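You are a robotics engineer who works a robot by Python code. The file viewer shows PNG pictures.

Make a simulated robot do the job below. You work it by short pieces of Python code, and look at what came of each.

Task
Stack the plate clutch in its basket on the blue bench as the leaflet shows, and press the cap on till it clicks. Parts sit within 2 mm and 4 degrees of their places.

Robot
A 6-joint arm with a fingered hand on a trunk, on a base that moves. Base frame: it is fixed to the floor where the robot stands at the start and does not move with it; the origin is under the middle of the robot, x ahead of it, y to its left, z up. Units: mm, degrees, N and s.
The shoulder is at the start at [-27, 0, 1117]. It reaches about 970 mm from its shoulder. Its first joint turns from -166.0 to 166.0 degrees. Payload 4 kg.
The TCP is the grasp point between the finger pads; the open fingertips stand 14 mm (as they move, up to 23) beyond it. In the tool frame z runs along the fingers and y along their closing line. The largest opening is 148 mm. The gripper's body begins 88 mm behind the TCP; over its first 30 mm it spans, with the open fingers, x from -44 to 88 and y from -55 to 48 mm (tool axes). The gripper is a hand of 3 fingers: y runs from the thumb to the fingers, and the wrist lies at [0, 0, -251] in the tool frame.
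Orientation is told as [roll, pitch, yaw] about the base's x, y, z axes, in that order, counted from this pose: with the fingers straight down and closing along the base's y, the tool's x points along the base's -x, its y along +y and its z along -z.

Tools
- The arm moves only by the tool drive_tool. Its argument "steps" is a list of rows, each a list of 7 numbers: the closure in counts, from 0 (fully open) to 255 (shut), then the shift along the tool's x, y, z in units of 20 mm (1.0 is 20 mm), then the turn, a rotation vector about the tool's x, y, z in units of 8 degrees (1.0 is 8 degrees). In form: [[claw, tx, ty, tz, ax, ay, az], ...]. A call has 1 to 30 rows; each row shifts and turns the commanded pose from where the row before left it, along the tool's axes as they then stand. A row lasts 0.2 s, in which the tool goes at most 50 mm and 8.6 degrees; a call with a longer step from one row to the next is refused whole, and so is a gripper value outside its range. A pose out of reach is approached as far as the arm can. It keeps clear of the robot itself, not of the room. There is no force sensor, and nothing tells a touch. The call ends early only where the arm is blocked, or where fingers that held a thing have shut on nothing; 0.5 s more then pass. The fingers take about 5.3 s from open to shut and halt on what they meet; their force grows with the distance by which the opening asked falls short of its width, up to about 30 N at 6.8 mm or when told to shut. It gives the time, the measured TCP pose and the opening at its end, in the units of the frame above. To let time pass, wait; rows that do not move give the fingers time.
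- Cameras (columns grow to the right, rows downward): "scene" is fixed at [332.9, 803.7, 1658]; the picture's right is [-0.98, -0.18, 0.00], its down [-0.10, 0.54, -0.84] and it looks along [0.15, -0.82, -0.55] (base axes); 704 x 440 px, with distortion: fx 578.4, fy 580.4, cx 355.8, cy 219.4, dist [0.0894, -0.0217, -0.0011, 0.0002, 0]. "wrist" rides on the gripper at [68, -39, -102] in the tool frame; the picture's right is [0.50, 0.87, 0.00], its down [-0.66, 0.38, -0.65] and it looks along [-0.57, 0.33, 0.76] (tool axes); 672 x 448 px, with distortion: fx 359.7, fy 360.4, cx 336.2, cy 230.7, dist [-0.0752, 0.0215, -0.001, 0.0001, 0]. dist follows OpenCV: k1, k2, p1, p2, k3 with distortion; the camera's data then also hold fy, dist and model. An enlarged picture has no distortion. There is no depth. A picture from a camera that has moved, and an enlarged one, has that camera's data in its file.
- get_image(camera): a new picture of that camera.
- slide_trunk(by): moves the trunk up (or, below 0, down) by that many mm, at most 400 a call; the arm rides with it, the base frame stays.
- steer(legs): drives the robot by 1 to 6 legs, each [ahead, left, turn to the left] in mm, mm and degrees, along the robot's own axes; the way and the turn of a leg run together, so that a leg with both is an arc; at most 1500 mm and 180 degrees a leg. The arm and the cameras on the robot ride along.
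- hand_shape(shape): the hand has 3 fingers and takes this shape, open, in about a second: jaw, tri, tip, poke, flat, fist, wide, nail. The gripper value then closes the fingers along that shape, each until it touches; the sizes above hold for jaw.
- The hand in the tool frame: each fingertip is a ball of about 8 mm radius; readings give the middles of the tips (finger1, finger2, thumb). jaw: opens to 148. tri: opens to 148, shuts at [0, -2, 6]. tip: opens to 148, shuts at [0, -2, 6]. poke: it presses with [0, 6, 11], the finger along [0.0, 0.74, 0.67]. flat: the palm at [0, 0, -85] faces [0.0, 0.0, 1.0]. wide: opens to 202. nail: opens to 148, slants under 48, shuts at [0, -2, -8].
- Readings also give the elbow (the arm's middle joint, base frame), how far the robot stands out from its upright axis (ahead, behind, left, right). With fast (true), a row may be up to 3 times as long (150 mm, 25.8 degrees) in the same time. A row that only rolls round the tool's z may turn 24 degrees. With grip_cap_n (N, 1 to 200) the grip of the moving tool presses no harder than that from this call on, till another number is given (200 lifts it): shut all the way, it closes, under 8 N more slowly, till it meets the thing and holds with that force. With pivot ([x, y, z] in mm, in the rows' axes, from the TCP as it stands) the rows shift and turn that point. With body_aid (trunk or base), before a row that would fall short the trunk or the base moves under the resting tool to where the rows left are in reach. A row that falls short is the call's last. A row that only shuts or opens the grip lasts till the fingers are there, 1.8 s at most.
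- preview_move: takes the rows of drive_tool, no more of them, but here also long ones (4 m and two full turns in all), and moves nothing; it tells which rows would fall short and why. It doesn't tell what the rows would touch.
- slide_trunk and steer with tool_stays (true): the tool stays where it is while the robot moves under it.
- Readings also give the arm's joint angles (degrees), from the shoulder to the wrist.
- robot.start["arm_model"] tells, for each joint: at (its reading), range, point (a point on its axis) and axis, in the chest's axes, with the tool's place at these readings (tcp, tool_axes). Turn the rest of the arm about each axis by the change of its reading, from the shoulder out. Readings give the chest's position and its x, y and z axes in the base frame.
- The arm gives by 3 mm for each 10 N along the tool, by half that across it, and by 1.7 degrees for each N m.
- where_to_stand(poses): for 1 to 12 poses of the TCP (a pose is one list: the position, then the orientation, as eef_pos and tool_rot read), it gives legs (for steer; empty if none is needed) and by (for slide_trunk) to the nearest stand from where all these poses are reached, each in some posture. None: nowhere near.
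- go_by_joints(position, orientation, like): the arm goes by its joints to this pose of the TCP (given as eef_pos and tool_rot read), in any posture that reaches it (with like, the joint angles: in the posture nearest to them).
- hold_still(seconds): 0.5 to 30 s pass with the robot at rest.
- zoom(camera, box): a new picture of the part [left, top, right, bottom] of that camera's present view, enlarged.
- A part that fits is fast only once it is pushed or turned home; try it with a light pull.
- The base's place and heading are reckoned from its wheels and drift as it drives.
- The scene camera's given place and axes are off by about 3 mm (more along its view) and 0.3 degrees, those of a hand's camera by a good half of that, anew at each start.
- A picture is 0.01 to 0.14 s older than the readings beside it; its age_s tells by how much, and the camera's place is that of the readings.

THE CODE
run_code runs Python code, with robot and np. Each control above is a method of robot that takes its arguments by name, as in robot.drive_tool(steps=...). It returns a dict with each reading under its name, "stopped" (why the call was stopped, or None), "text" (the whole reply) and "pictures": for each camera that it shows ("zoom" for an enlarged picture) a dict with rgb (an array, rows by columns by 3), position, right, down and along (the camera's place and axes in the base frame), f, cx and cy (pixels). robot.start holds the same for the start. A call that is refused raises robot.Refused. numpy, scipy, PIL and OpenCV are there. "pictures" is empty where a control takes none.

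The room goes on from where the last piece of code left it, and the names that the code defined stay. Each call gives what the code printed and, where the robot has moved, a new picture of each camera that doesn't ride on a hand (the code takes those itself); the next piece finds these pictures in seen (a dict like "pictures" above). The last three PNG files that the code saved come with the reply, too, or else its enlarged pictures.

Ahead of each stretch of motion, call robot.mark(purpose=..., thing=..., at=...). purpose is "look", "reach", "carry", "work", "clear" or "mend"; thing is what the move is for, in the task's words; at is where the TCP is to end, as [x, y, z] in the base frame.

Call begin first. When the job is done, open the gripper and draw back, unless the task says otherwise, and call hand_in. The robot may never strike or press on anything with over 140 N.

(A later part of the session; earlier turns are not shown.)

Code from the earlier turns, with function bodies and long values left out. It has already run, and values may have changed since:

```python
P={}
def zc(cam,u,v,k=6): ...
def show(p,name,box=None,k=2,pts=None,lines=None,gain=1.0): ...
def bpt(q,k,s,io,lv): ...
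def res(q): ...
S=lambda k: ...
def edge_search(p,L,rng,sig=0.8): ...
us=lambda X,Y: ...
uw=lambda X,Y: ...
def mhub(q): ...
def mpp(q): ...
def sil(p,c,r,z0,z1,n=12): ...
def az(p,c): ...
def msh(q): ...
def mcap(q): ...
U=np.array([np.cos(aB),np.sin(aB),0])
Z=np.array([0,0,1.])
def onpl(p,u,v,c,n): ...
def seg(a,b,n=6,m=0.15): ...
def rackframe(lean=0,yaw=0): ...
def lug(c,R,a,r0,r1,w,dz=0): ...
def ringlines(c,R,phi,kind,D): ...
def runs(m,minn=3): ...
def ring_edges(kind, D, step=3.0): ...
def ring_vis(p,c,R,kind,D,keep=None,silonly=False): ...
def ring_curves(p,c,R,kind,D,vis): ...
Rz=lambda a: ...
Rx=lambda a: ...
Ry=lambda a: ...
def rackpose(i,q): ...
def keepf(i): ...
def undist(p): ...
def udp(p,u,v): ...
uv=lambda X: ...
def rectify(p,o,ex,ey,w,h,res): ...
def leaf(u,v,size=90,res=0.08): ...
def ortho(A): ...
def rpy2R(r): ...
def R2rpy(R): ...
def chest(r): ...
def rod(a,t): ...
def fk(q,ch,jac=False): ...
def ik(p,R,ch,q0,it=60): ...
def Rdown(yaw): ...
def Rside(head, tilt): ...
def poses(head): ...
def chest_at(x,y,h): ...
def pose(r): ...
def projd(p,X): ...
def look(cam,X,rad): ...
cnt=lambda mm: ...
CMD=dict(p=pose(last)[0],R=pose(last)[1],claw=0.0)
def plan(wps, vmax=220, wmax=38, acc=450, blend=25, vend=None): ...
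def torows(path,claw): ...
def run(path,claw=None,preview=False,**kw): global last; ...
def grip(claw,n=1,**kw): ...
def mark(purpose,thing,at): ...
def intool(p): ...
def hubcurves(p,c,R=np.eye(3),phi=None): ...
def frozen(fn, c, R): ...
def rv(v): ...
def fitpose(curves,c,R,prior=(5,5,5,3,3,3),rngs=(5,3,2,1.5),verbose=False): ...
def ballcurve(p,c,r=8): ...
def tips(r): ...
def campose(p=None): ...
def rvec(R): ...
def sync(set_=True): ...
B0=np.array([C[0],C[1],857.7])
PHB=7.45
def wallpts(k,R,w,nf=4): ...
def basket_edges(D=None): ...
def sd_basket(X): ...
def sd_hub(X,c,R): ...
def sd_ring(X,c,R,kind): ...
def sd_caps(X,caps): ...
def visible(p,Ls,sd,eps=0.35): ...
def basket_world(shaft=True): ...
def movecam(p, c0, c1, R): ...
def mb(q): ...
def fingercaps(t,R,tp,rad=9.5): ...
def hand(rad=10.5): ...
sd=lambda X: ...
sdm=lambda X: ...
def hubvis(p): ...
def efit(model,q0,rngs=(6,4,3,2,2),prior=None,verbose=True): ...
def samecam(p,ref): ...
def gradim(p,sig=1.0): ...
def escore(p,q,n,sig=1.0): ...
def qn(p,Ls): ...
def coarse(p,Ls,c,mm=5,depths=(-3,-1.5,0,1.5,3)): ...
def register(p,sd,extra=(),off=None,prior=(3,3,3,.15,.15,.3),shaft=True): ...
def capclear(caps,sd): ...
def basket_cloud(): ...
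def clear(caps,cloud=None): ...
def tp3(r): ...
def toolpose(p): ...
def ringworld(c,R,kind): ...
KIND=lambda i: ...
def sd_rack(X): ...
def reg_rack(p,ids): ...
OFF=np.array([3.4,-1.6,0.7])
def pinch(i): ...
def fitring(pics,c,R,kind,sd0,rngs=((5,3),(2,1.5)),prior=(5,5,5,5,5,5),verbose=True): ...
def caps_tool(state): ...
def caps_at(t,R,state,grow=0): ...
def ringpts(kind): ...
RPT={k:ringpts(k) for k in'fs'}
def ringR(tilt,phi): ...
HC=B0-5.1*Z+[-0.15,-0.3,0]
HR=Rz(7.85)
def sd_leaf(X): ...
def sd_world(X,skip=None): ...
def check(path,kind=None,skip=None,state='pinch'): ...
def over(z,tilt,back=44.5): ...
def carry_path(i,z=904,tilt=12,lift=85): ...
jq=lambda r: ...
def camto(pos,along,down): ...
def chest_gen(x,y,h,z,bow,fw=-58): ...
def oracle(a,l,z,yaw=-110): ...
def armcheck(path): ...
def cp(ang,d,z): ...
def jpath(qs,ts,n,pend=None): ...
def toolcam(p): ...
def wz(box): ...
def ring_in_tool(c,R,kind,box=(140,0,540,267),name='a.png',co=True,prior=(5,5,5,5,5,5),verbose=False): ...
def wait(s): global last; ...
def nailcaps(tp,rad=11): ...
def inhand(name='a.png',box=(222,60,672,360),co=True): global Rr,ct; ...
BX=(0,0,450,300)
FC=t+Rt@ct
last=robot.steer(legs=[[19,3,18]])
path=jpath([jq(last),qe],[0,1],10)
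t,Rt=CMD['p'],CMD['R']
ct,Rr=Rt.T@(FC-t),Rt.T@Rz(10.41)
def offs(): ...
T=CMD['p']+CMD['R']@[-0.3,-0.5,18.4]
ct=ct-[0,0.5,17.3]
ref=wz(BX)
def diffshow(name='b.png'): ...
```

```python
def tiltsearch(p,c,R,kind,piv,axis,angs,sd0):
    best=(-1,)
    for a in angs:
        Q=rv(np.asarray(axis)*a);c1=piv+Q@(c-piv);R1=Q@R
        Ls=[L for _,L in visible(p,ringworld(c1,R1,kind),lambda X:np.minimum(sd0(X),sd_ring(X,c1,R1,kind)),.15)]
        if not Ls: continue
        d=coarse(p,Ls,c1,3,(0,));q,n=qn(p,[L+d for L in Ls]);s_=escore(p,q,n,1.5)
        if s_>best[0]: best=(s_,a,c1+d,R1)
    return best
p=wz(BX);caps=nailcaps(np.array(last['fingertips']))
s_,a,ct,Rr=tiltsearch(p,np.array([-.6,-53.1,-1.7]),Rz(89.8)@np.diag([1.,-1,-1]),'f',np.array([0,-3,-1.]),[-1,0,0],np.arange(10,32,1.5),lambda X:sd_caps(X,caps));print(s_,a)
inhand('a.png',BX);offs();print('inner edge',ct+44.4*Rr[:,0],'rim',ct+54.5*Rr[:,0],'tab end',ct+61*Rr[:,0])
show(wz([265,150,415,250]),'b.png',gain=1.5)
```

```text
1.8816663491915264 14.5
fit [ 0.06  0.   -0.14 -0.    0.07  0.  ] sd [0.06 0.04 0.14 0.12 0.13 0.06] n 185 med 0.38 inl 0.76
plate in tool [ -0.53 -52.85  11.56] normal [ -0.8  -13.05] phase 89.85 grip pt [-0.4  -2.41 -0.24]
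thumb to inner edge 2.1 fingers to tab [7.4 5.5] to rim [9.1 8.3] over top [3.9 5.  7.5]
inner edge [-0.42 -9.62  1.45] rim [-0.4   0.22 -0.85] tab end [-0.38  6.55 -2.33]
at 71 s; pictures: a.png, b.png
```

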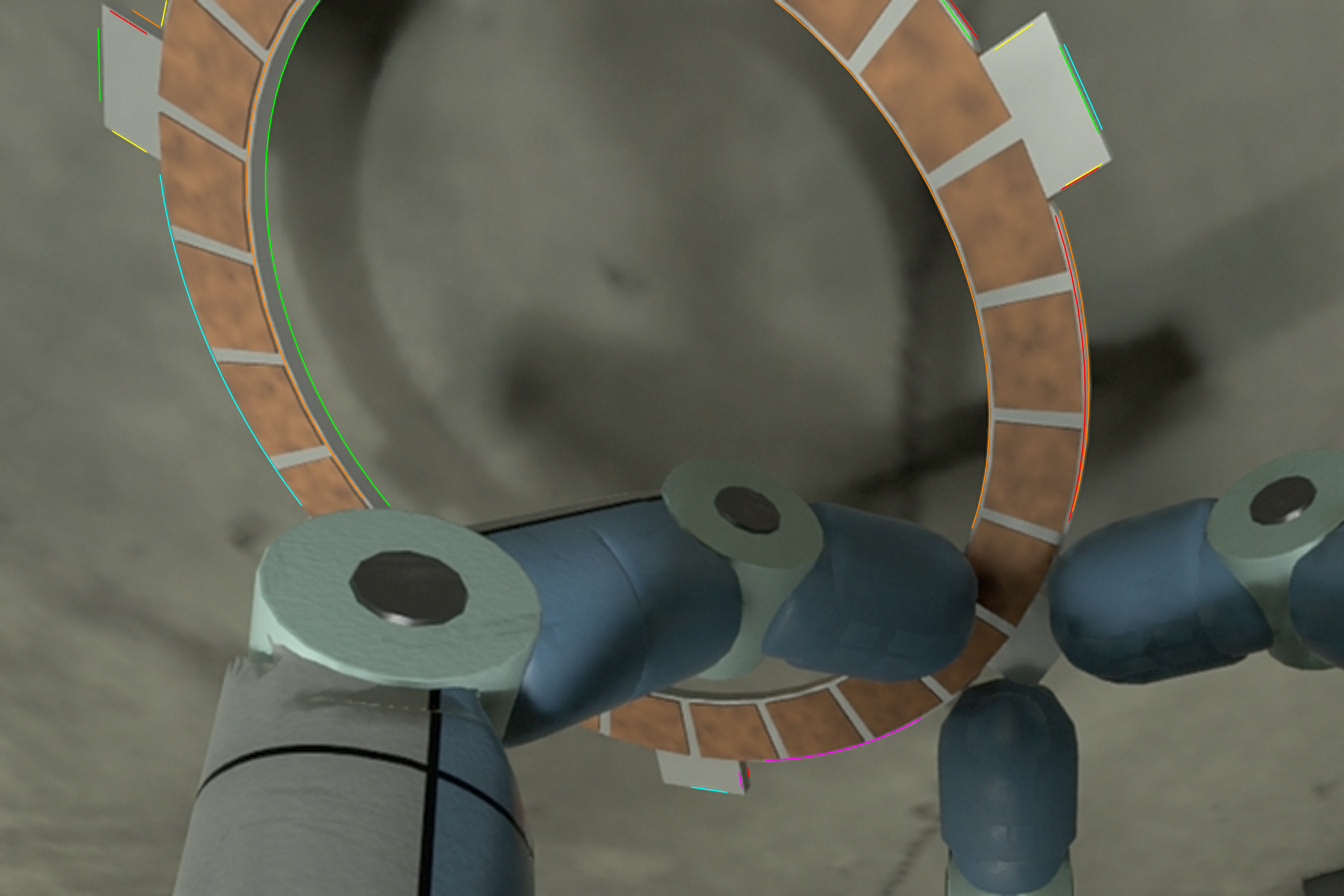

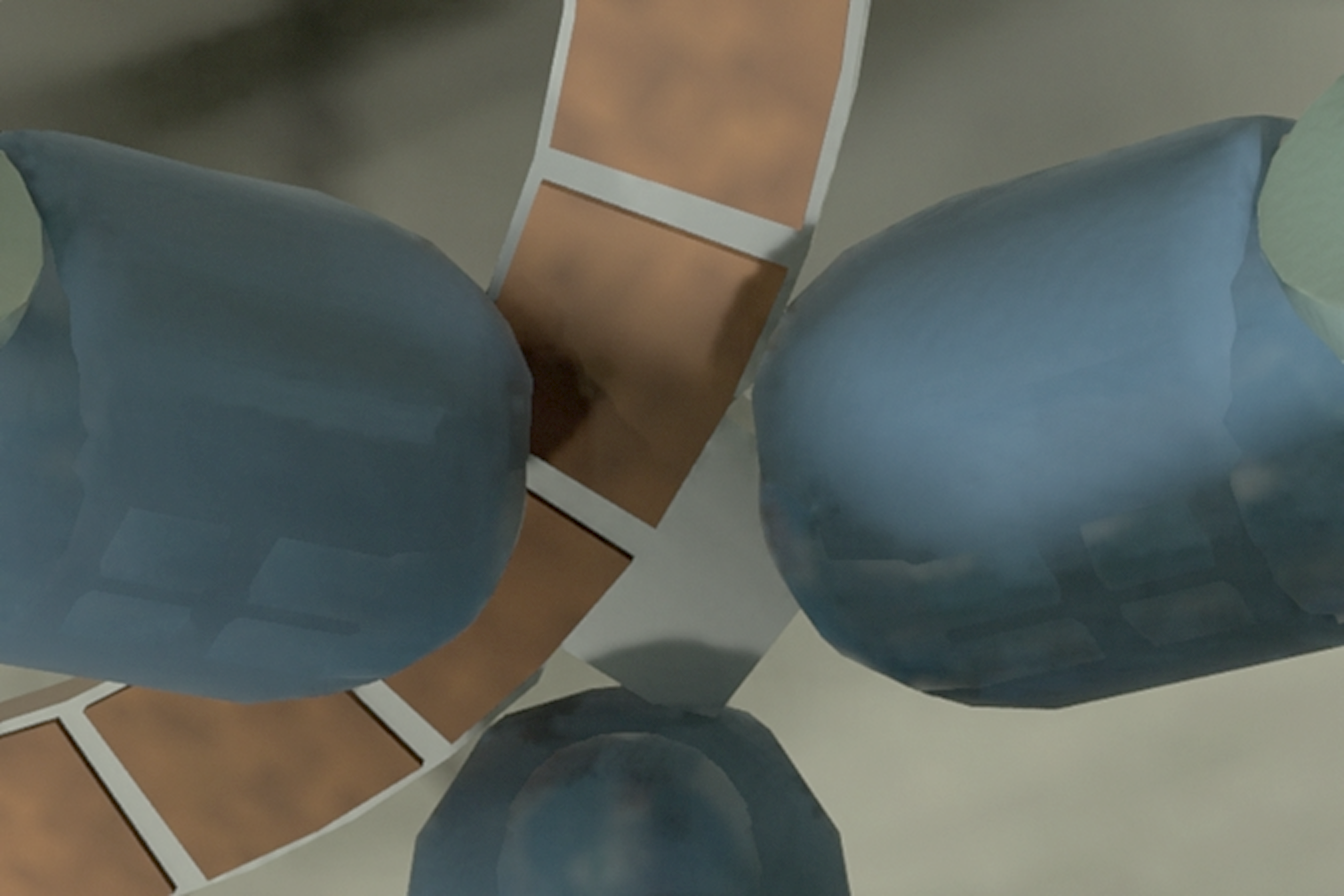

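```python
t,Rt=CMD['p'],CMD['R'];X=(RPT['f']@Rr.T+ct)@Rt.T+t;b=np.array(last['robot x, y, heading']);d=(X[:,:2]-b[:2])@Rz(b[2])[:2,0];print('near edge',d.min(),X[d.argmin()])
T=np.r_[CMD['p'][:2],-0.4]
run(plan([(T+28*Z,CMD['R'],70),(T,CMD['R'],25)],blend=2));ct=np.array([-.6,-53.1,-1.6]);Rr=Rz(89.8)@np.diag([1.,-1,-1]);inhand('a.png',BX);offs()
```

```text
near edge 238.24448189494595 [396.7   82.44  35.52]
rows 9 t 73.5 pos [506.2 111.2   0.4] err [0.08 1.46 0.8 ] rot err [-0.04  0.2  -0.1 ] open 11.7 [[13.4, 7.2, -6.4], [-12.1, 7.3, -7.2], [0.4, -12.1, -9.5]]
fit [ 0.01  0.01 -0.04  0.    0.06 -0.02] sd [0.04 0.04 0.08 0.11 0.11 0.07] n 164 med 0.29 inl 0.79
plate in tool [ -0.38 -52.68  -1.75] normal [-0.69 -0.25] phase 89.66 grip pt [-0.07 -0.88 -1.98]
thumb to inner edge 3.8 fingers to tab [7.1 5.6] to rim [6.7 6.3] over top [2.7 3.8 6.1]
at 74 s; pictures: scene, a.png
```

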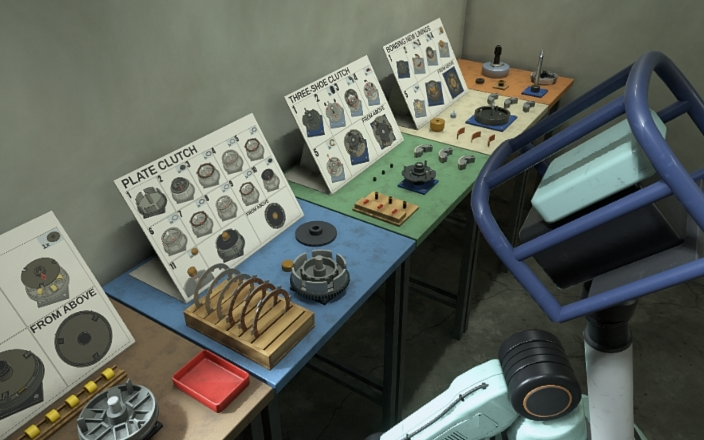

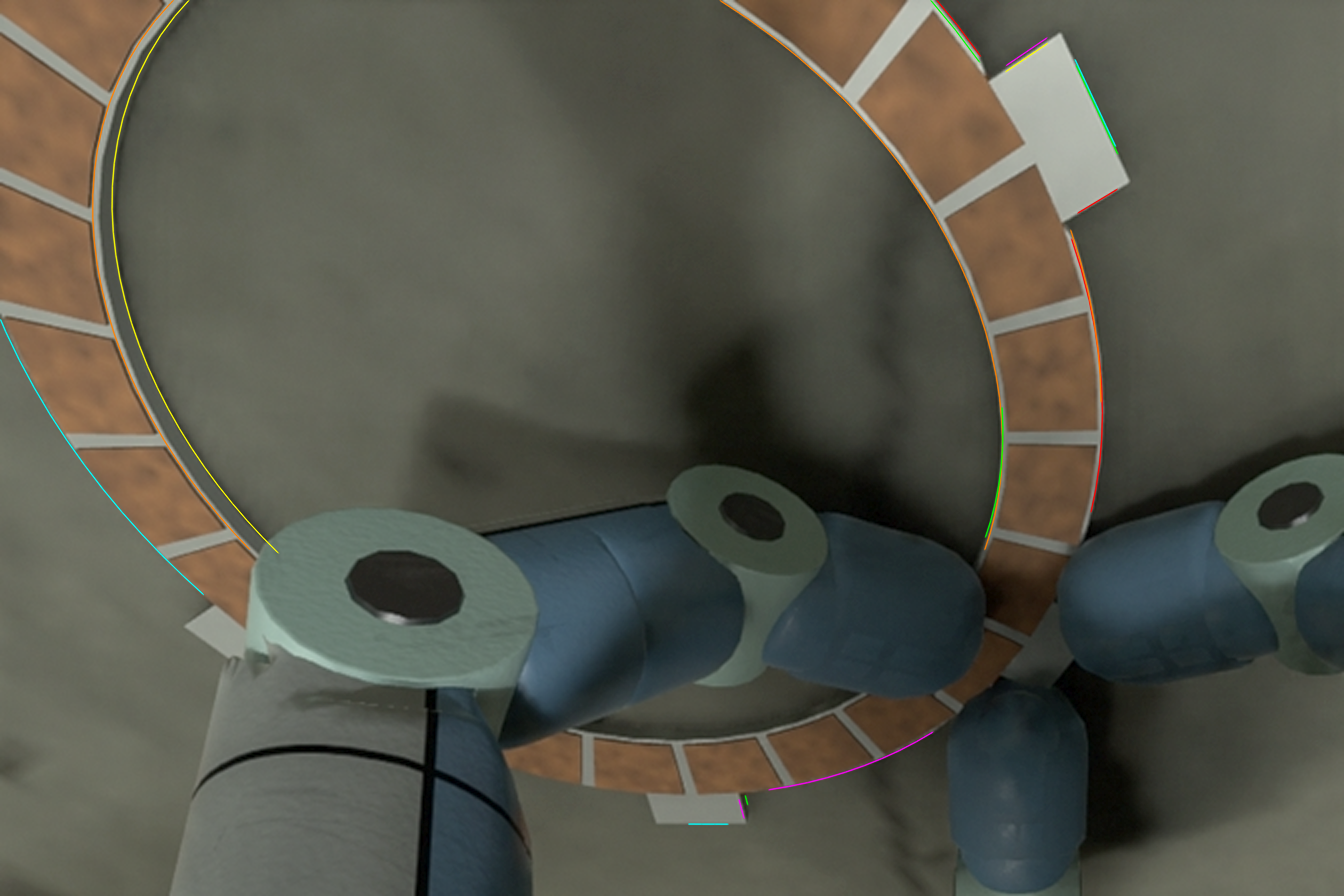

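```python
grip(cnt(19));grip(255,1,grip_cap_n=14);inhand('a.png',BX);offs();ref=wz(BX)
e=Rz(11.4)[:,0];a=CMD['p'];R2=Rdown(-160)
path=plan([(a+17*Z,CMD['R'],40),(a+19*Z+28*e,R2)],blend=4);run(path,preview=True);run(path);print(last['joint angles']);inhand('a.png',BX);offs()
X=(RPT['f']@Rr.T+ct)@CMD['R'].T+CMD['p'];print('near edge',((X[:,:2]-b[:2])@e[:2]).min())
run(plan([(CMD['p']+70*Z,R2,80)]));print(last['joint angles']);inhand('a.png',BX);offs();diffshow()
```

```text
rows 1 t 74.5 pos [506.  111.2   0.1] err [-0.12  1.46  0.5 ] rot err [-0.04  0.2  -0.1 ] open 17.9 [[15.2, 9.2, -8.4], [-14.9, 8.6, -8.7], [-0.3, -16.5, -9.0]]
rows 1 t 75.5 pos [506.6 111.3   0.3] err [0.48 1.56 0.7 ] rot err [-0.02  0.1  -0.1 ] open 10.7 [[14.0, 6.6, -7.0], [-12.4, 6.8, -7.9], [0.1, -14.1, -8.2]]
fit [-0.02  0.01 -0.05  0.09  0.05 -0.  ] sd [0.04 0.04 0.09 0.11 0.12 0.07] n 163 med 0.41 inl 0.74
plate in tool [ -0.57 -53.17  -2.06] normal [-0.28  0.65] phase 89.82 grip pt [-0.4  -1.37 -1.47]
thumb to inner edge 5.4 fingers to tab [8.  5.6] to rim [6.7 6.3] over top [4.1 5.1 5.1]
15 every row is in reach
fingertips at the last pose, as now bent (base frame): [[548.0, 113.0, 26.0], [524.0, 104.0, 27.0], [529.0, 128.0, 27.0]]
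rows 15 t 78.8 pos [534.2 115.7  18.3] err [ 0.63  0.42 -0.3 ] rot err [-0.09 -0.03 -0.1 ] open 10.5 [[11.7, 7.3, -6.6], [-13.2, 6.9, -6.9], [0.1, -14.1, -8.2]]
[0.0, 112.3, 0.0, 41.4, -0.3, 12.3, 81.8]
fit [-0.02  0.05 -0.04  0.07  0.04 -0.09] sd [0.04 0.04 0.09 0.11 0.12 0.07] n 160 med 0.30 inl 0.78
plate in tool [ -0.3  -53.26  -2.97] normal [-0.55  1.13] phase 89.87 grip pt [-0.19 -1.47 -1.95]
thumb to inner edge 5.3 fingers to tab [5.5 6.6] to rim [6.9 6.6] over top [3.2 3.7 4.5]
near edge 311.4668679674783
rows 6 t 80.4 pos [535.1 115.1  88.4] err [ 1.53 -0.18 -0.2 ] rot err [ 0.03 -0.09  0.1 ] open 10.5 [[11.7, 7.3, -6.6], [-13.2, 6.9, -6.9], [0.1, -14.1, -8.2]]
[0.1, 96.5, 0.0, 67.1, -0.8, 2.3, 82.2]
fit [-0.02  0.03 -0.02  0.09 -0.02 -0.03] sd [0.04 0.05 0.08 0.12 0.14 0.08] n 161 med 0.40 inl 0.71
plate in tool [ -0.36 -53.44  -2.75] normal [-0.21  1.05] phase 90.09 grip pt [-0.44 -1.65 -1.8 ]
thumb to inner edge 5.2 fingers to tab [5.8 6.3] to rim [7.  6.8] over top [3.4 3.8 4.7]
at 80 s; pictures: scene, a.png, b.png
```

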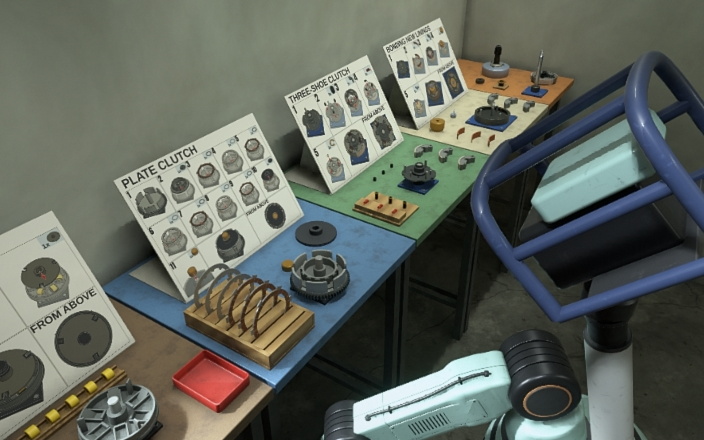

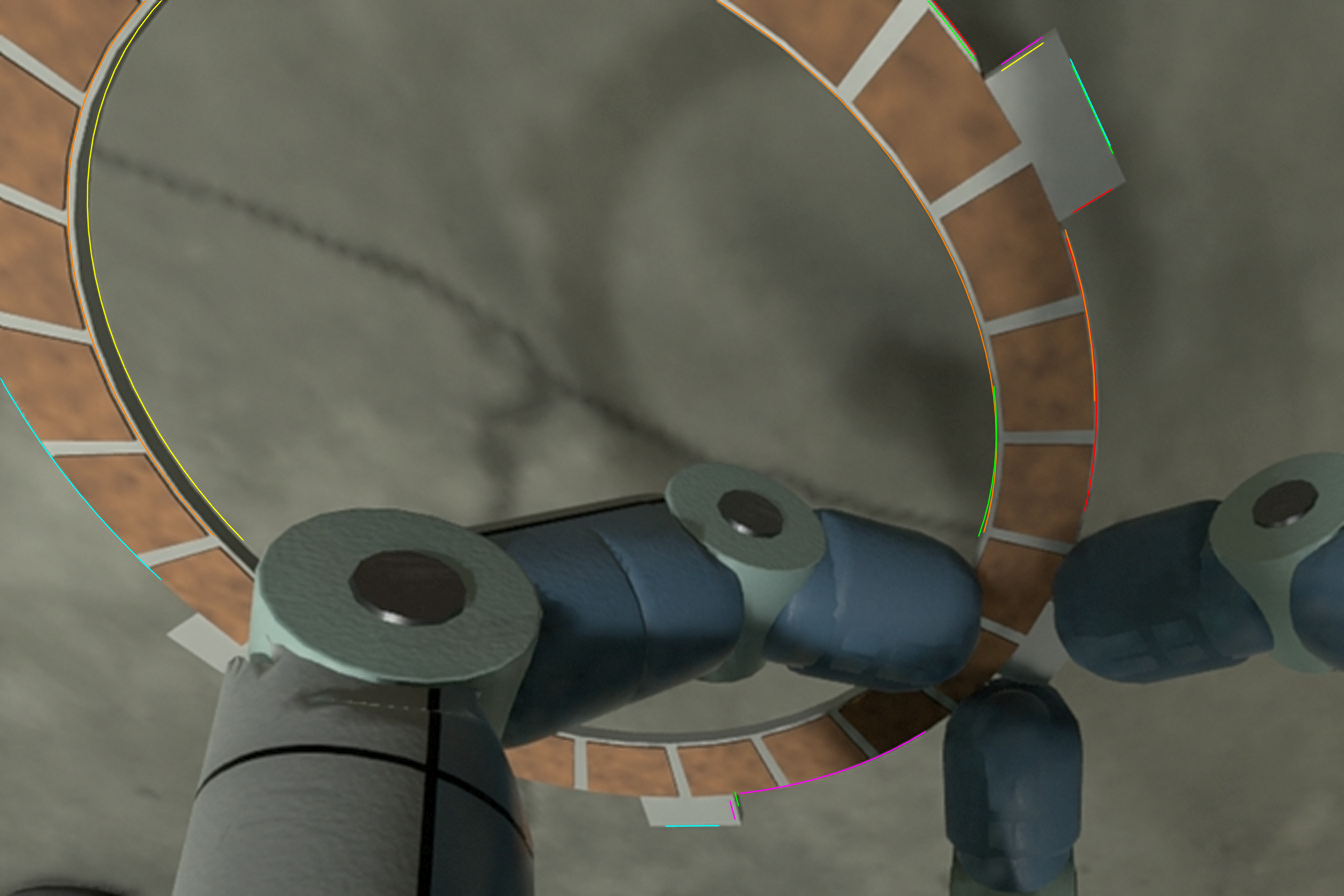

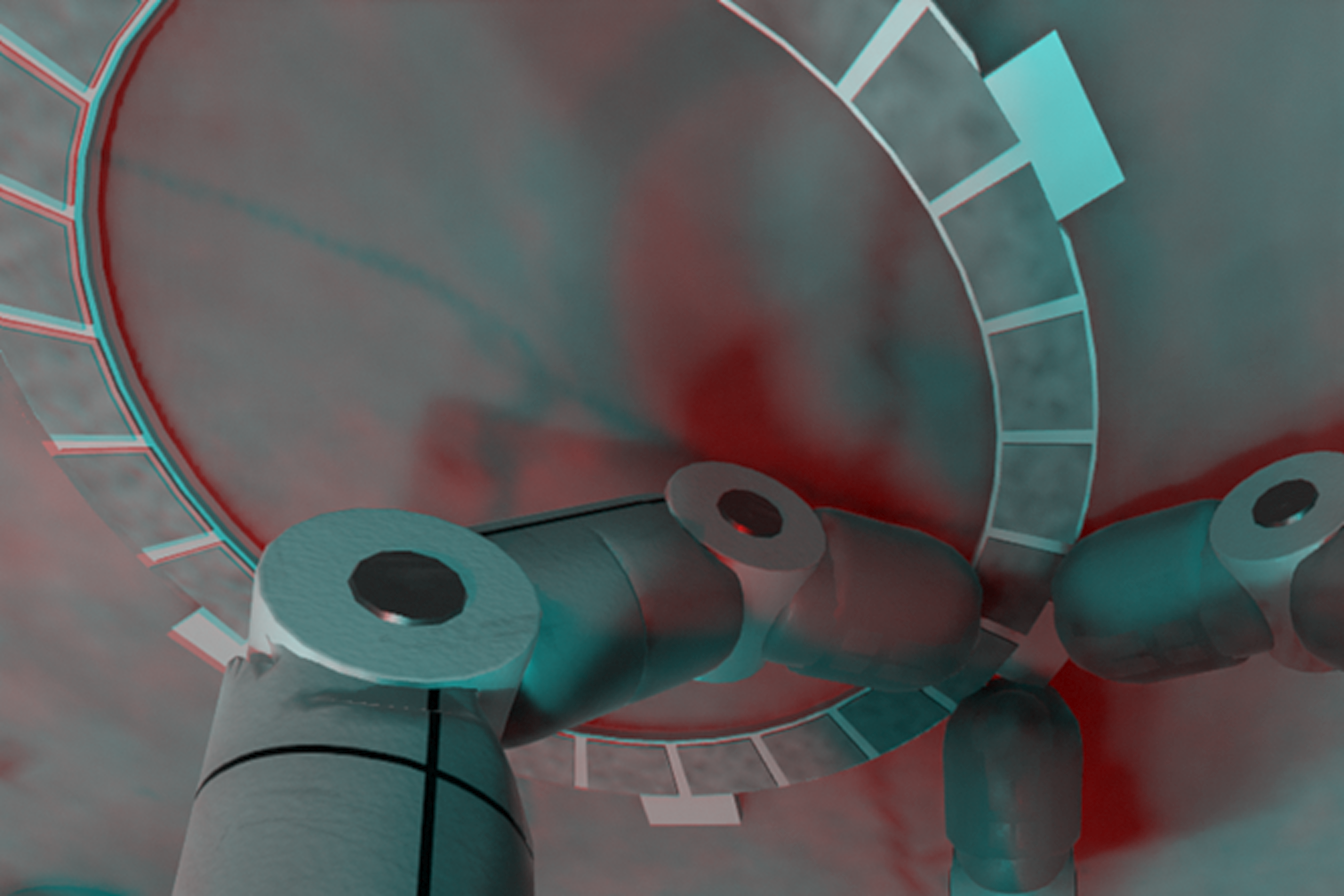

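```python
ch=chest(last);Tup=cp(42,400,722);qe,e_=ik(Tup,Rdown(-150),ch,[-8,0,130,-3,40,85]);print(qe,uv(Tup))
path=jpath([jq(last),[-7,77.5,91,0,-2,82],[-9,43,119,-1,9,82],qe],[0,.24,.6,1],26);armcheck(path[::2])
print('near edge',[int((((RPT['f']@Rr.T+ct)@R_.T+a)[:,:2]-b[:2]).dot(e[:2]).min()) for a,R_ in path]);run(path,preview=True)
```

```text
[ -9.64  -1.68 126.88  -3.55  41.02  83.58] [399. 344. 722.]
[448. 312.  91.] [-0. 96. 67. -1.  2. 82.] 0.0 elbow [405. 283. 685.] to edge 140
[439. 325. 107.] [-2. 93. 72. -1.  1. 83.] 0.0 elbow [406. 296. 703.] to edge 132
[423. 347. 144.] [-5. 87. 80. -0. -1. 82.] 0.0 elbow [406. 318. 741.] to edge 123
[412. 364. 194.] [-7. 79. 89.  0. -2. 82.] 0.0 elbow [407. 336. 791.] to edge 122
[407. 368. 248.] [-8. 71. 98.  0. -1. 82.] 0.0 elbow [407. 342. 845.] to edge 130
[395. 361. 306.] [ -8.  62. 106.  -0.   1.  82.] 0.0 elbow [404. 342. 902.] to edge 162
[385. 355. 366.] [ -9.  53. 114.  -1.   5.  82.] 0.0 elbow [394. 333. 961.] to edge 211
[390. 359. 428.] [ -9.  44. 119.  -1.   9.  82.] 0.0 elbow [ 377.  317. 1019.] to edge 267
[403. 368. 492.] [ -9.  34. 122.  -1.  14.  82.] 0.0 elbow [ 353.  293. 1075.] to edge 326
[408. 369. 559.] [ -9.  24. 124.  -2.  20.  82.] 0.0 elbow [ 321.  262. 1125.] to edge 386
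[407. 363. 627.] [-10.  13. 126.  -3.  29.  83.] 0.0 elbow [ 282.  223. 1167.] to edge 443
[402. 352. 687.] [-10.   4. 127.  -3.  36.  83.] 0.0 elbow [ 244.  185. 1196.] to edge 488
[399. 345. 718.] [-10.  -1. 127.  -4.  40.  84.] 0.0 elbow [ 223.  165. 1207.] to edge 510
near edge [311, 310, 309, 307, 305, 303, 303, 304, 300, 293, 286, 278, 274, 273, 279, 288, 294, 298, 298, 297, 294, 289, 284, 281, 278, 277]
26 every row is in reach
fingertips at the last pose, as now bent (base frame): [[515.0, 166.0, 729.0], [494.0, 153.0, 729.0], [494.0, 178.0, 730.0]]
at 80 s; pictures: scene
```

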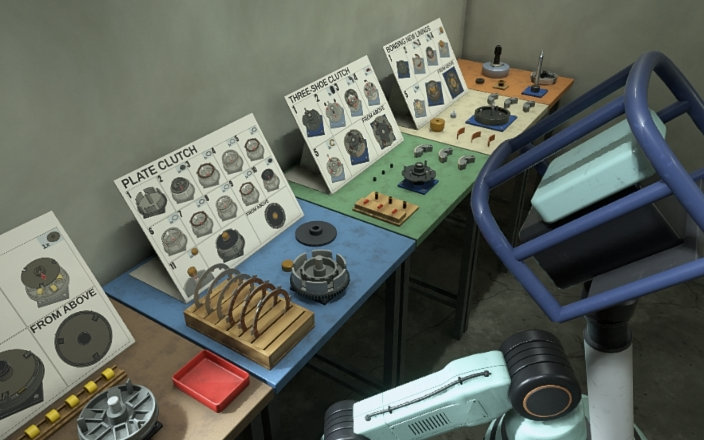

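```python
Tup=cp(43,420,722);qe,e_=ik(Tup,Rdown(-170),ch,[-8,0,130,-3,40,100])
path=jpath([jq(last),[-7,77.5,90,0,-2,88],[-10,44,115,-1,10,98],qe],[0,.24,.6,1],26)
ne=[int((((RPT['f']@Rr.T+ct)@R_.T+a)[:,:2]-b[:2]).dot(e[:2]).min()) for a,R_ in path];print(ne,[int(a@U) for a,_ in path])
assert min(ne)>300 and max(a@U for a,_ in path[6:])<435
run(path);print(last['joint angles']);inhand('a.png',BX);offs()
last=robot.slide_trunk(by=267);print(last['text']);sync();inhand('a.png',BX);offs()
```

```text
[311, 312, 312, 313, 314, 315, 319, 323, 324, 322, 319, 316, 315, 318, 324, 333, 339, 341, 342, 340, 336, 331, 326, 322, 320, 319] [447, 445, 440, 434, 428, 422, 419, 419, 416, 412, 407, 403, 401, 401, 405, 412, 416, 418, 418, 418, 416, 414, 412, 410, 409, 408]
rows 26 t 85.9 pos [518.3 179.  723.5] err [ 1.71 -0.08  1.51] rot err [0.13 0.43 0.3 ] open 10.5 [[11.7, 7.3, -6.6], [-13.2, 6.9, -6.9], [0.1, -14.1, -8.2]]
[-10.5, 0.8, 0.0, 122.9, -3.3, 42.9, 104.0]
fit [-0.   -0.02 -0.01 -0.01 -0.01 -0.02] sd [0.04 0.04 0.09 0.11 0.12 0.06] n 167 med 0.38 inl 0.78
plate in tool [ -0.49 -53.06  -2.99] normal [-0.01  1.49] phase 89.7 grip pt [-0.22 -1.27 -1.64]
thumb to inner edge 5.6 fingers to tab [5.5 6.6] to rim [6.7 6.4] over top [3.7 4.  4.7]
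time_s: 89.7
eef_pos: [516.9, 178.9, 989.5]
tool_rot: [-0.2, 0.2, -169.8]
opening: 10.1
shape: nail
fingertips: [[11.7, 7.3, -6.6], [-13.2, 6.9, -6.9], [0.1, -14.1, -8.2]]
joint angles: [-9.7, 8.4, 0.0, 120.6, -1.8, 43.0, 102.2]
elbow: [271.3, 78.8, 1466.2]
trunk travel left (down, up): [-267.0, 49.0]
robot x, y, heading: [162.2, 39.6, 11.4]
stands out: [469.0, 283.0, 360.0, 260.0]
chest position: [107.8, 28.5, 1122.1]
chest axes: [[0.9703, 0.1981, -0.1392], [-0.2, 0.9798, 0.0], [0.1364, 0.0278, 0.9903]]
cam-based pose [516.87 179.72 988.93] vs cmd [  0.27   0.63 266.93] [ 0.21 -0.09  0.31] vs reading [-0.03  0.82 -0.57] [-0.02  0.08  0.11]
fit [ 0.04 -0.05 -0.06 -0.09  0.02  0.04] sd [0.05 0.05 0.1  0.12 0.13 0.07] n 164 med 0.36 inl 0.75
plate in tool [ -0.41 -53.32  -1.63] normal [ 0.06 -0.07] phase 89.74 grip pt [-0.17 -1.52 -1.69]
thumb to inner edge 5.2 fingers to tab [5.4 6.7] to rim [7.  6.8] over top [3.4 3.7 5. ]
at 90 s; pictures: scene, a.png
```

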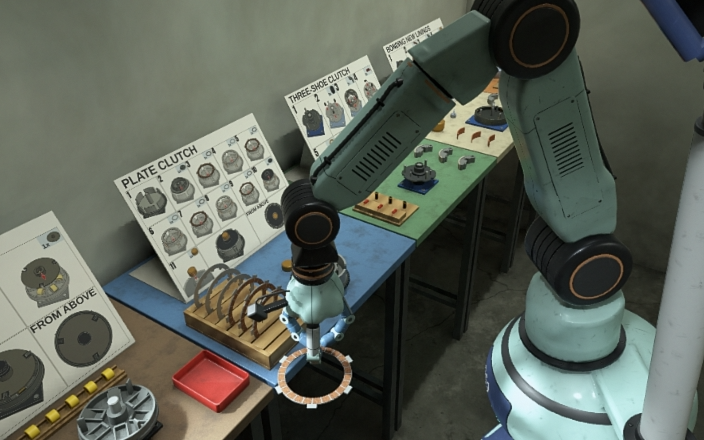

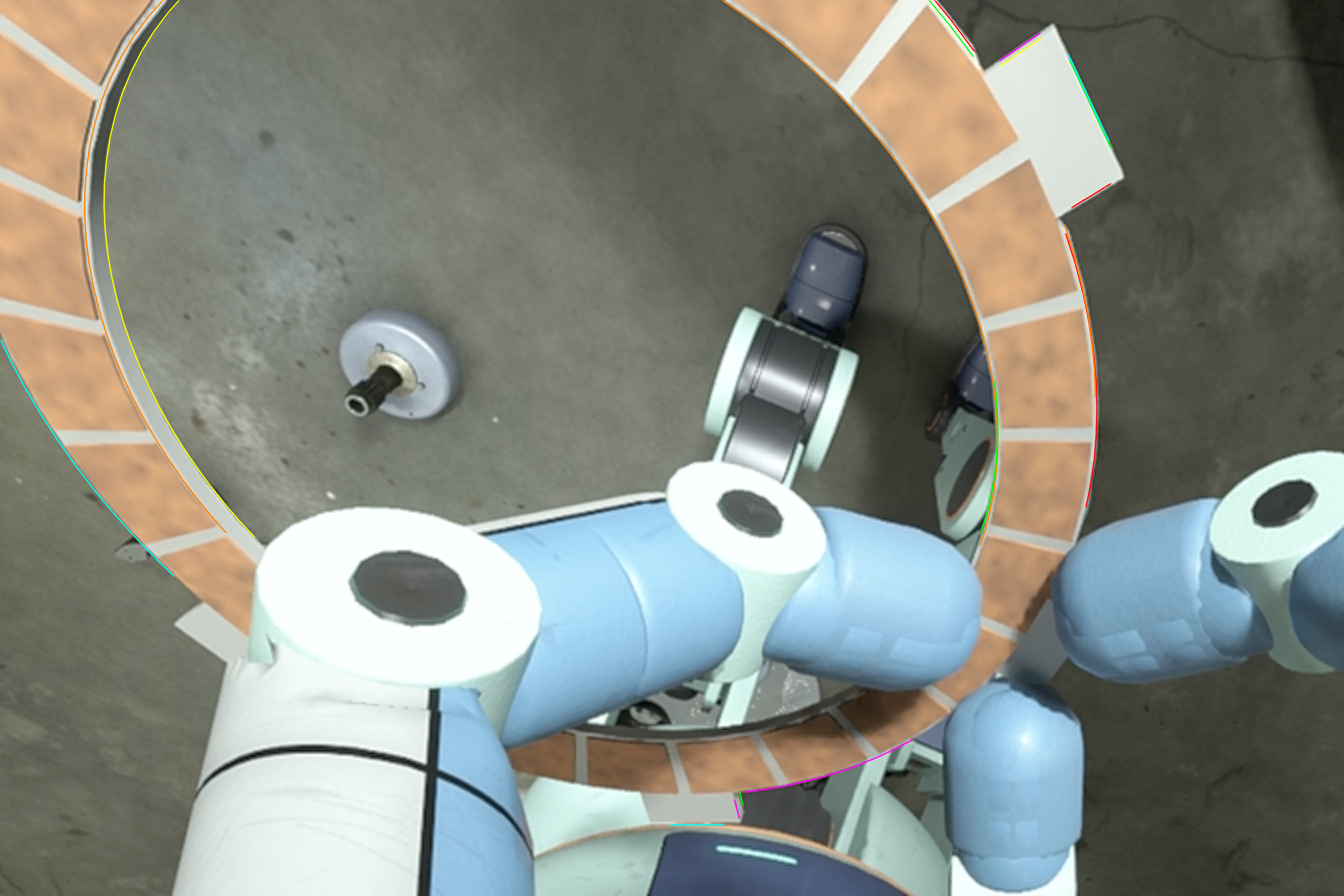

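```python
R=Rdown(-82.55);T=np.r_[B0[:2],893]+OFF-R@ct
mark('carry','first friction plate',T-27*Z)
path=plan([(T+70*Z,R),(T,R,90)],blend=45,vmax=190);o=[sd_world((RPT['f']@Rr.T+ct)@R_.T+a-OFF).min().round() for a,R_ in path];print(o);assert min(o)>15
run(path);sync(False);inhand('c.png',BX)
P['w']=robot.zoom(camera='wrist',box=[0,0,480,320])['pictures']['zoom'];P['s']=zc('scene',312,262);show(P['w'],'a.png',gain=1.3);show(P['s'],'b.png',gain=1.3)
```

```text
[np.float64(149.0), np.float64(148.0), np.float64(141.0), np.float64(125.0), np.float64(108.0), np.float64(85.0), np.float64(63.0), np.float64(48.0), np.float64(43.0), np.float64(47.0), np.float64(59.0), np.float64(71.0), np.float64(73.0), np.float64(64.0), np.float64(52.0), np.float64(36.0), np.float64(36.0), np.float64(34.0)]
rows 18 t 93.7 pos [ 659.4 -183.8  892.7] err [-1.02 -1.37  0.63] rot err [-0.21  0.07 -0.35] open 10.1 [[11.7, 7.3, -6.6], [-13.2, 6.9, -6.9], [0.1, -14.1, -8.2]]
cam-based pose [ 658.69 -183.56  892.98] vs cmd [-1.73 -1.13  0.91] [-0.12  0.31 -0.27] vs reading [-0.71  0.24  0.28] [0.09 0.24 0.08]
fit [-0.    0.01 -0.01  0.14 -0.15  0.04] sd [0.04 0.04 0.08 0.11 0.12 0.06] n 168 med 0.25 inl 0.74
plate in tool [ -0.59 -53.38  -0.7 ] normal [ 0.22 -0.21] phase 89.88 grip pt [-0.48 -1.58 -0.89]
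at 94 s; pictures: scene, c.png, a.png, b.png
```

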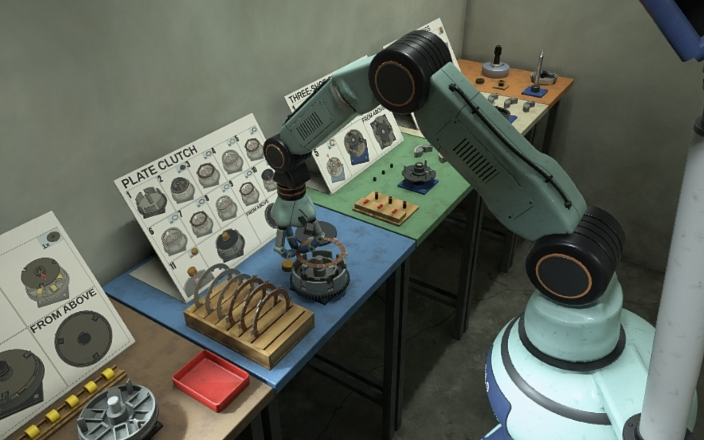

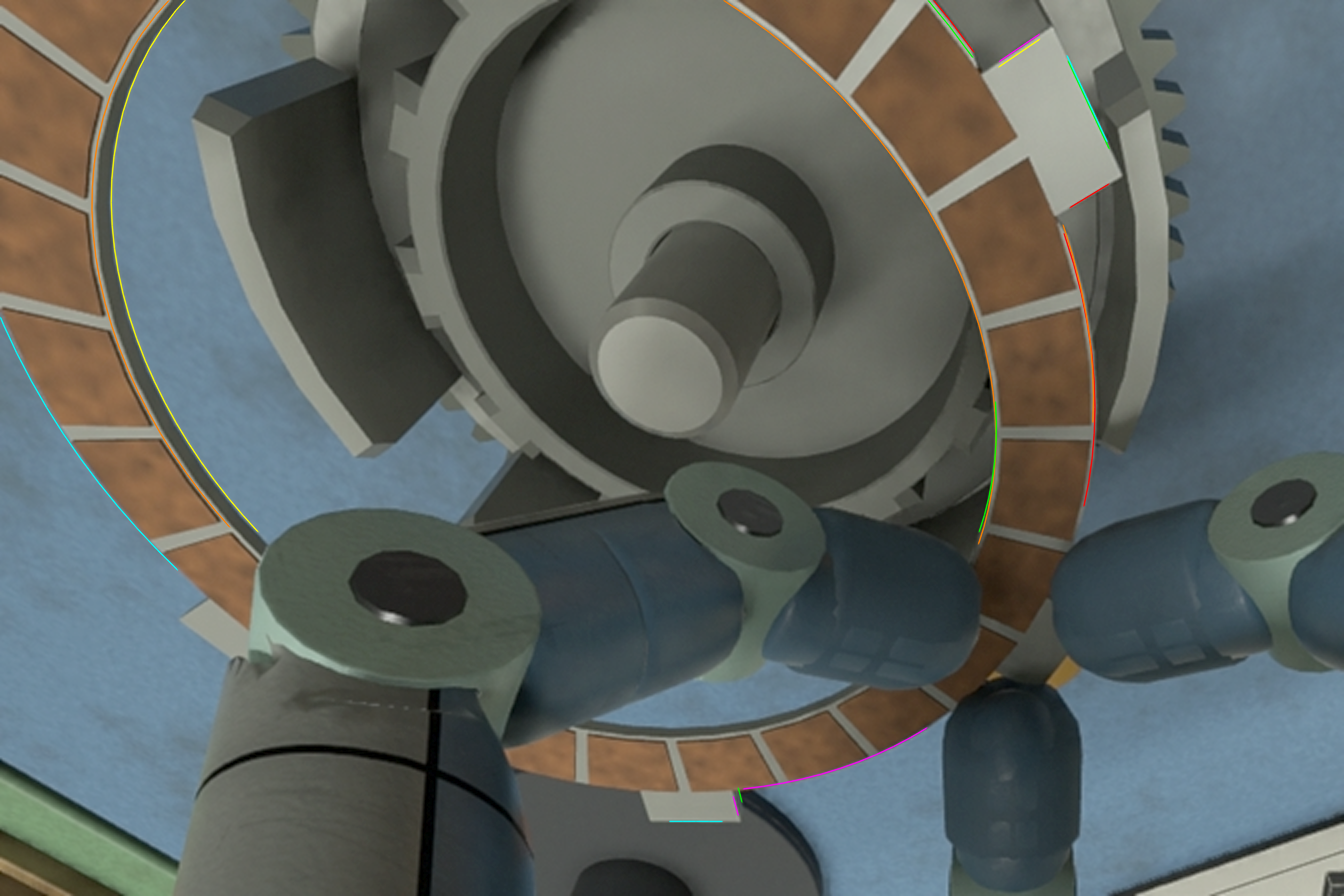

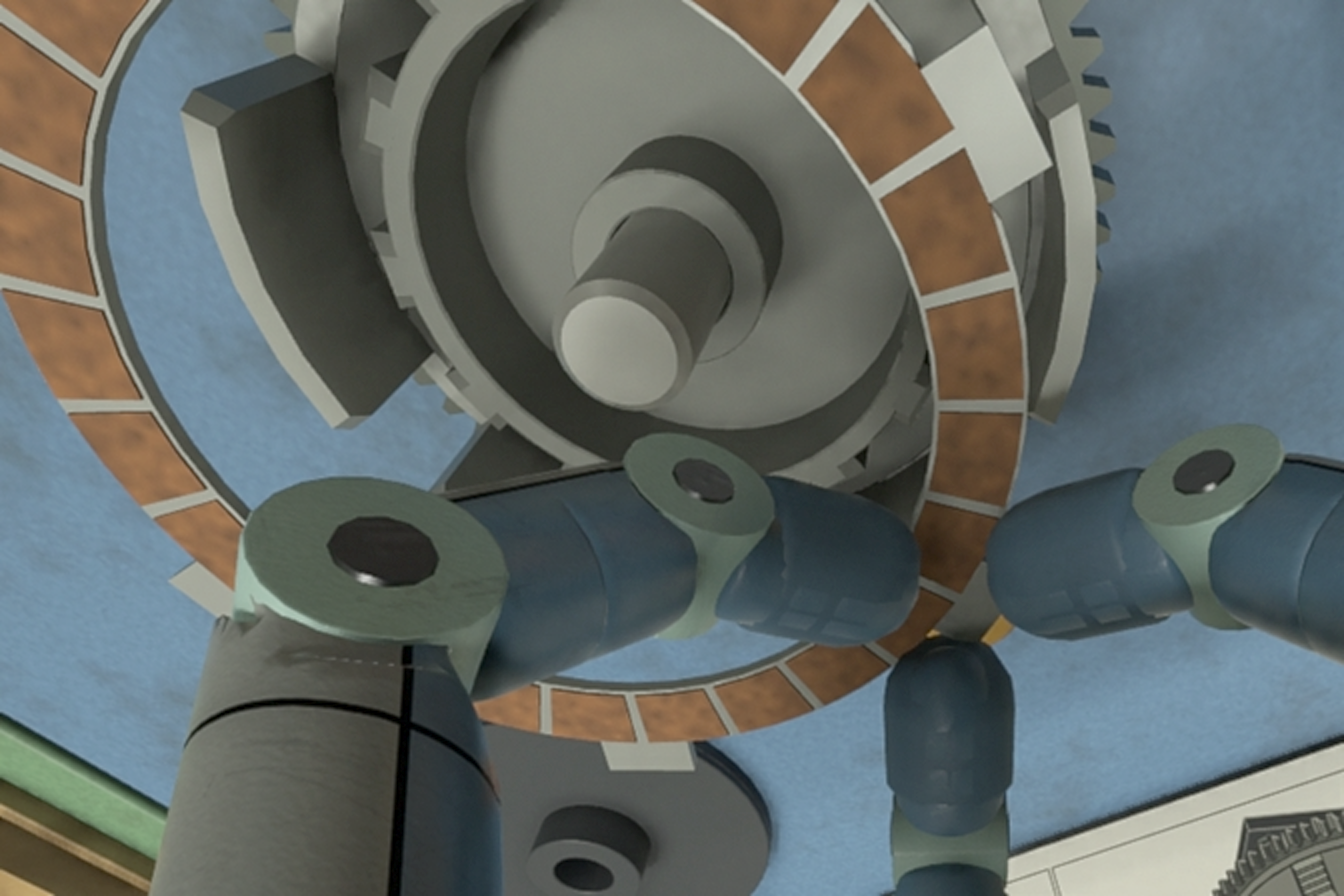

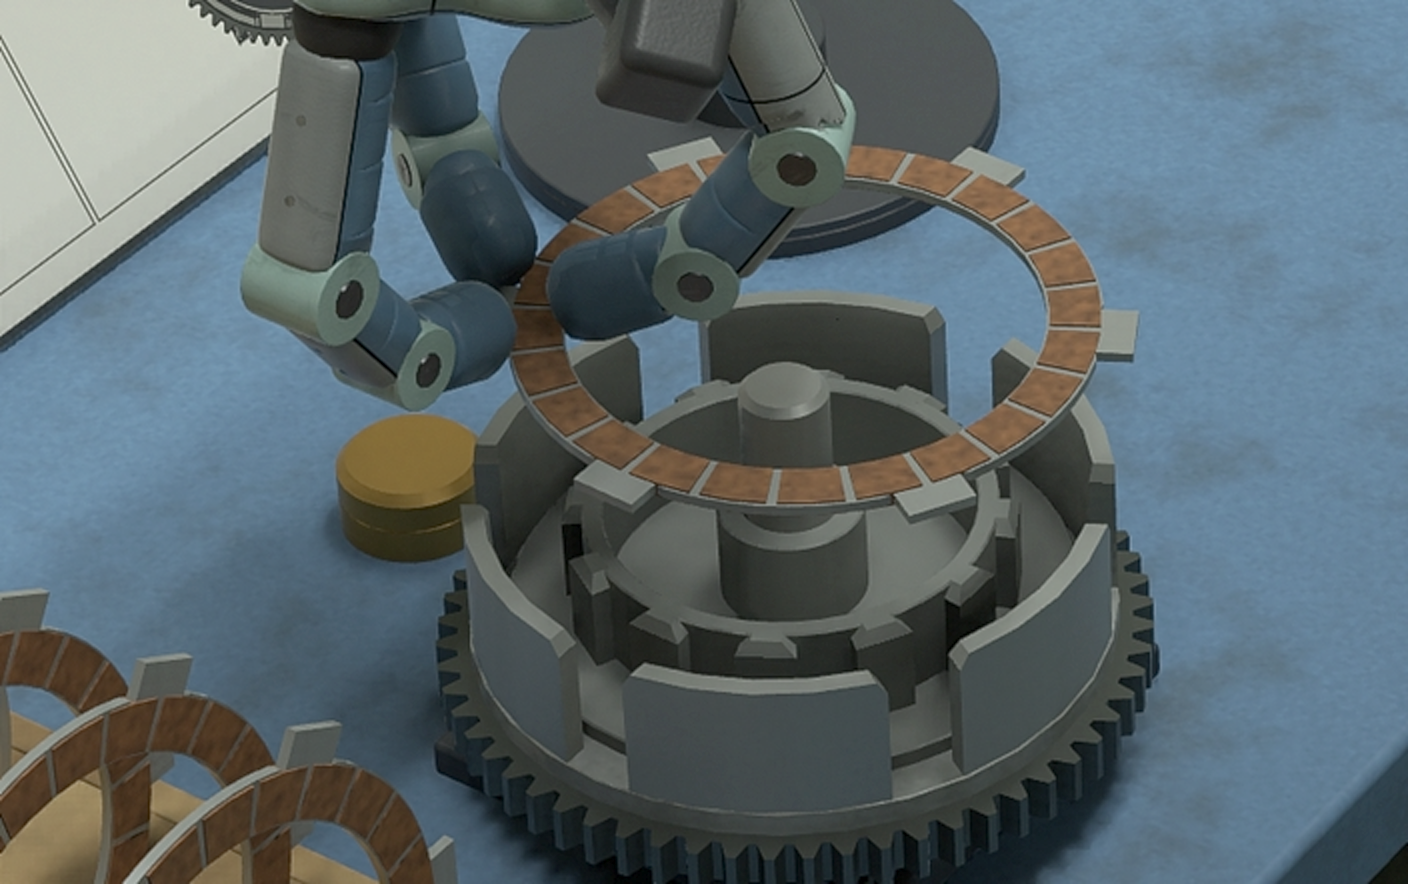

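```python
import inspect
def meas_nail(name='a.png',box=(0,0,480,320),kind='f',extra_sd=None):
    global OFF
    pw=robot.zoom(camera='wrist',box=list(map(float,box)))['pictures']['zoom'];ps=S(look('scene',B0+20*Z,75))
    tp,tR=toolpose(pw);caps=nailcaps(np.array(last['fingertips']))
    def mk(tp,tR):
        cw=[(tp+tR@a,tp+tR@b,r) for a,b,r in caps]
        return lambda X:np.minimum.reduce([sd_caps(X,cw),sd_basket(X),sd_hub(X,HC,HR)]+([extra_sd(X)] if extra_sd else []))
    o=OFF+tp-CMD['p']
    sd0=mk(tp-o,tR);c=tp-o+tR@ct;R=tR@Rr
    pr,Ls=register(pw,lambda X:np.minimum(sd0(X),sd_ring(X,c,R,kind)),off=o)
    tp2,tR2=toolpose(pr);print('tool (obj frame)',tp2,'OFF',CMD['p']-tp2,'rot',rvec(tR2@CMD['R'].T))
    sd0=mk(tp2,tR2);c=tp2+tR2@ct;R=tR2@Rr;print('ring from ct',c-B0,rvec(R@Rz(PHB).T))
    c,R,cv=fitring([pr,ps],c,R,kind,sd0)
    print('ring fit',c-B0,'normal',R[:2,2]*57.3,'phase',(np.degrees(np.arctan2(R[1,0],R[0,0]))+30)%60-30)
    show(pr,name,lines=Ls+[L for p,L in cv if p is pr],gain=1.3);show(ps,'b.png',lines=[L for p,L in cv if p is ps],gain=1.3)
    return c,R,pr,ps
c,R,pr,ps=meas_nail()
```

```text
fit [-0.02  0.02 -0.02 -0.01  0.03  0.03] sd [0.05 0.08 0.12 0.09 0.08 0.07] n 177 med 0.24 inl 0.85
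tool (obj frame) [ 653.11 -185.08  891.19] OFF [7.31 2.64 0.88] rot [-0.1   0.29 -0.49]
ring from ct [-4.   -3.97 34.47] [-0.29  0.05 -0.37]
fit [ 0.01 -0.02  0.01 -0.01  0.03  0.  ] sd [0.03 0.04 0.05 0.05 0.07 0.05] n 484 med 0.48 inl 0.70
ring fit [-3.96 -3.97 34.51] normal [-0.    0.37] phase 7.073693229240234
at 94 s; pictures: a.png, b.png
```

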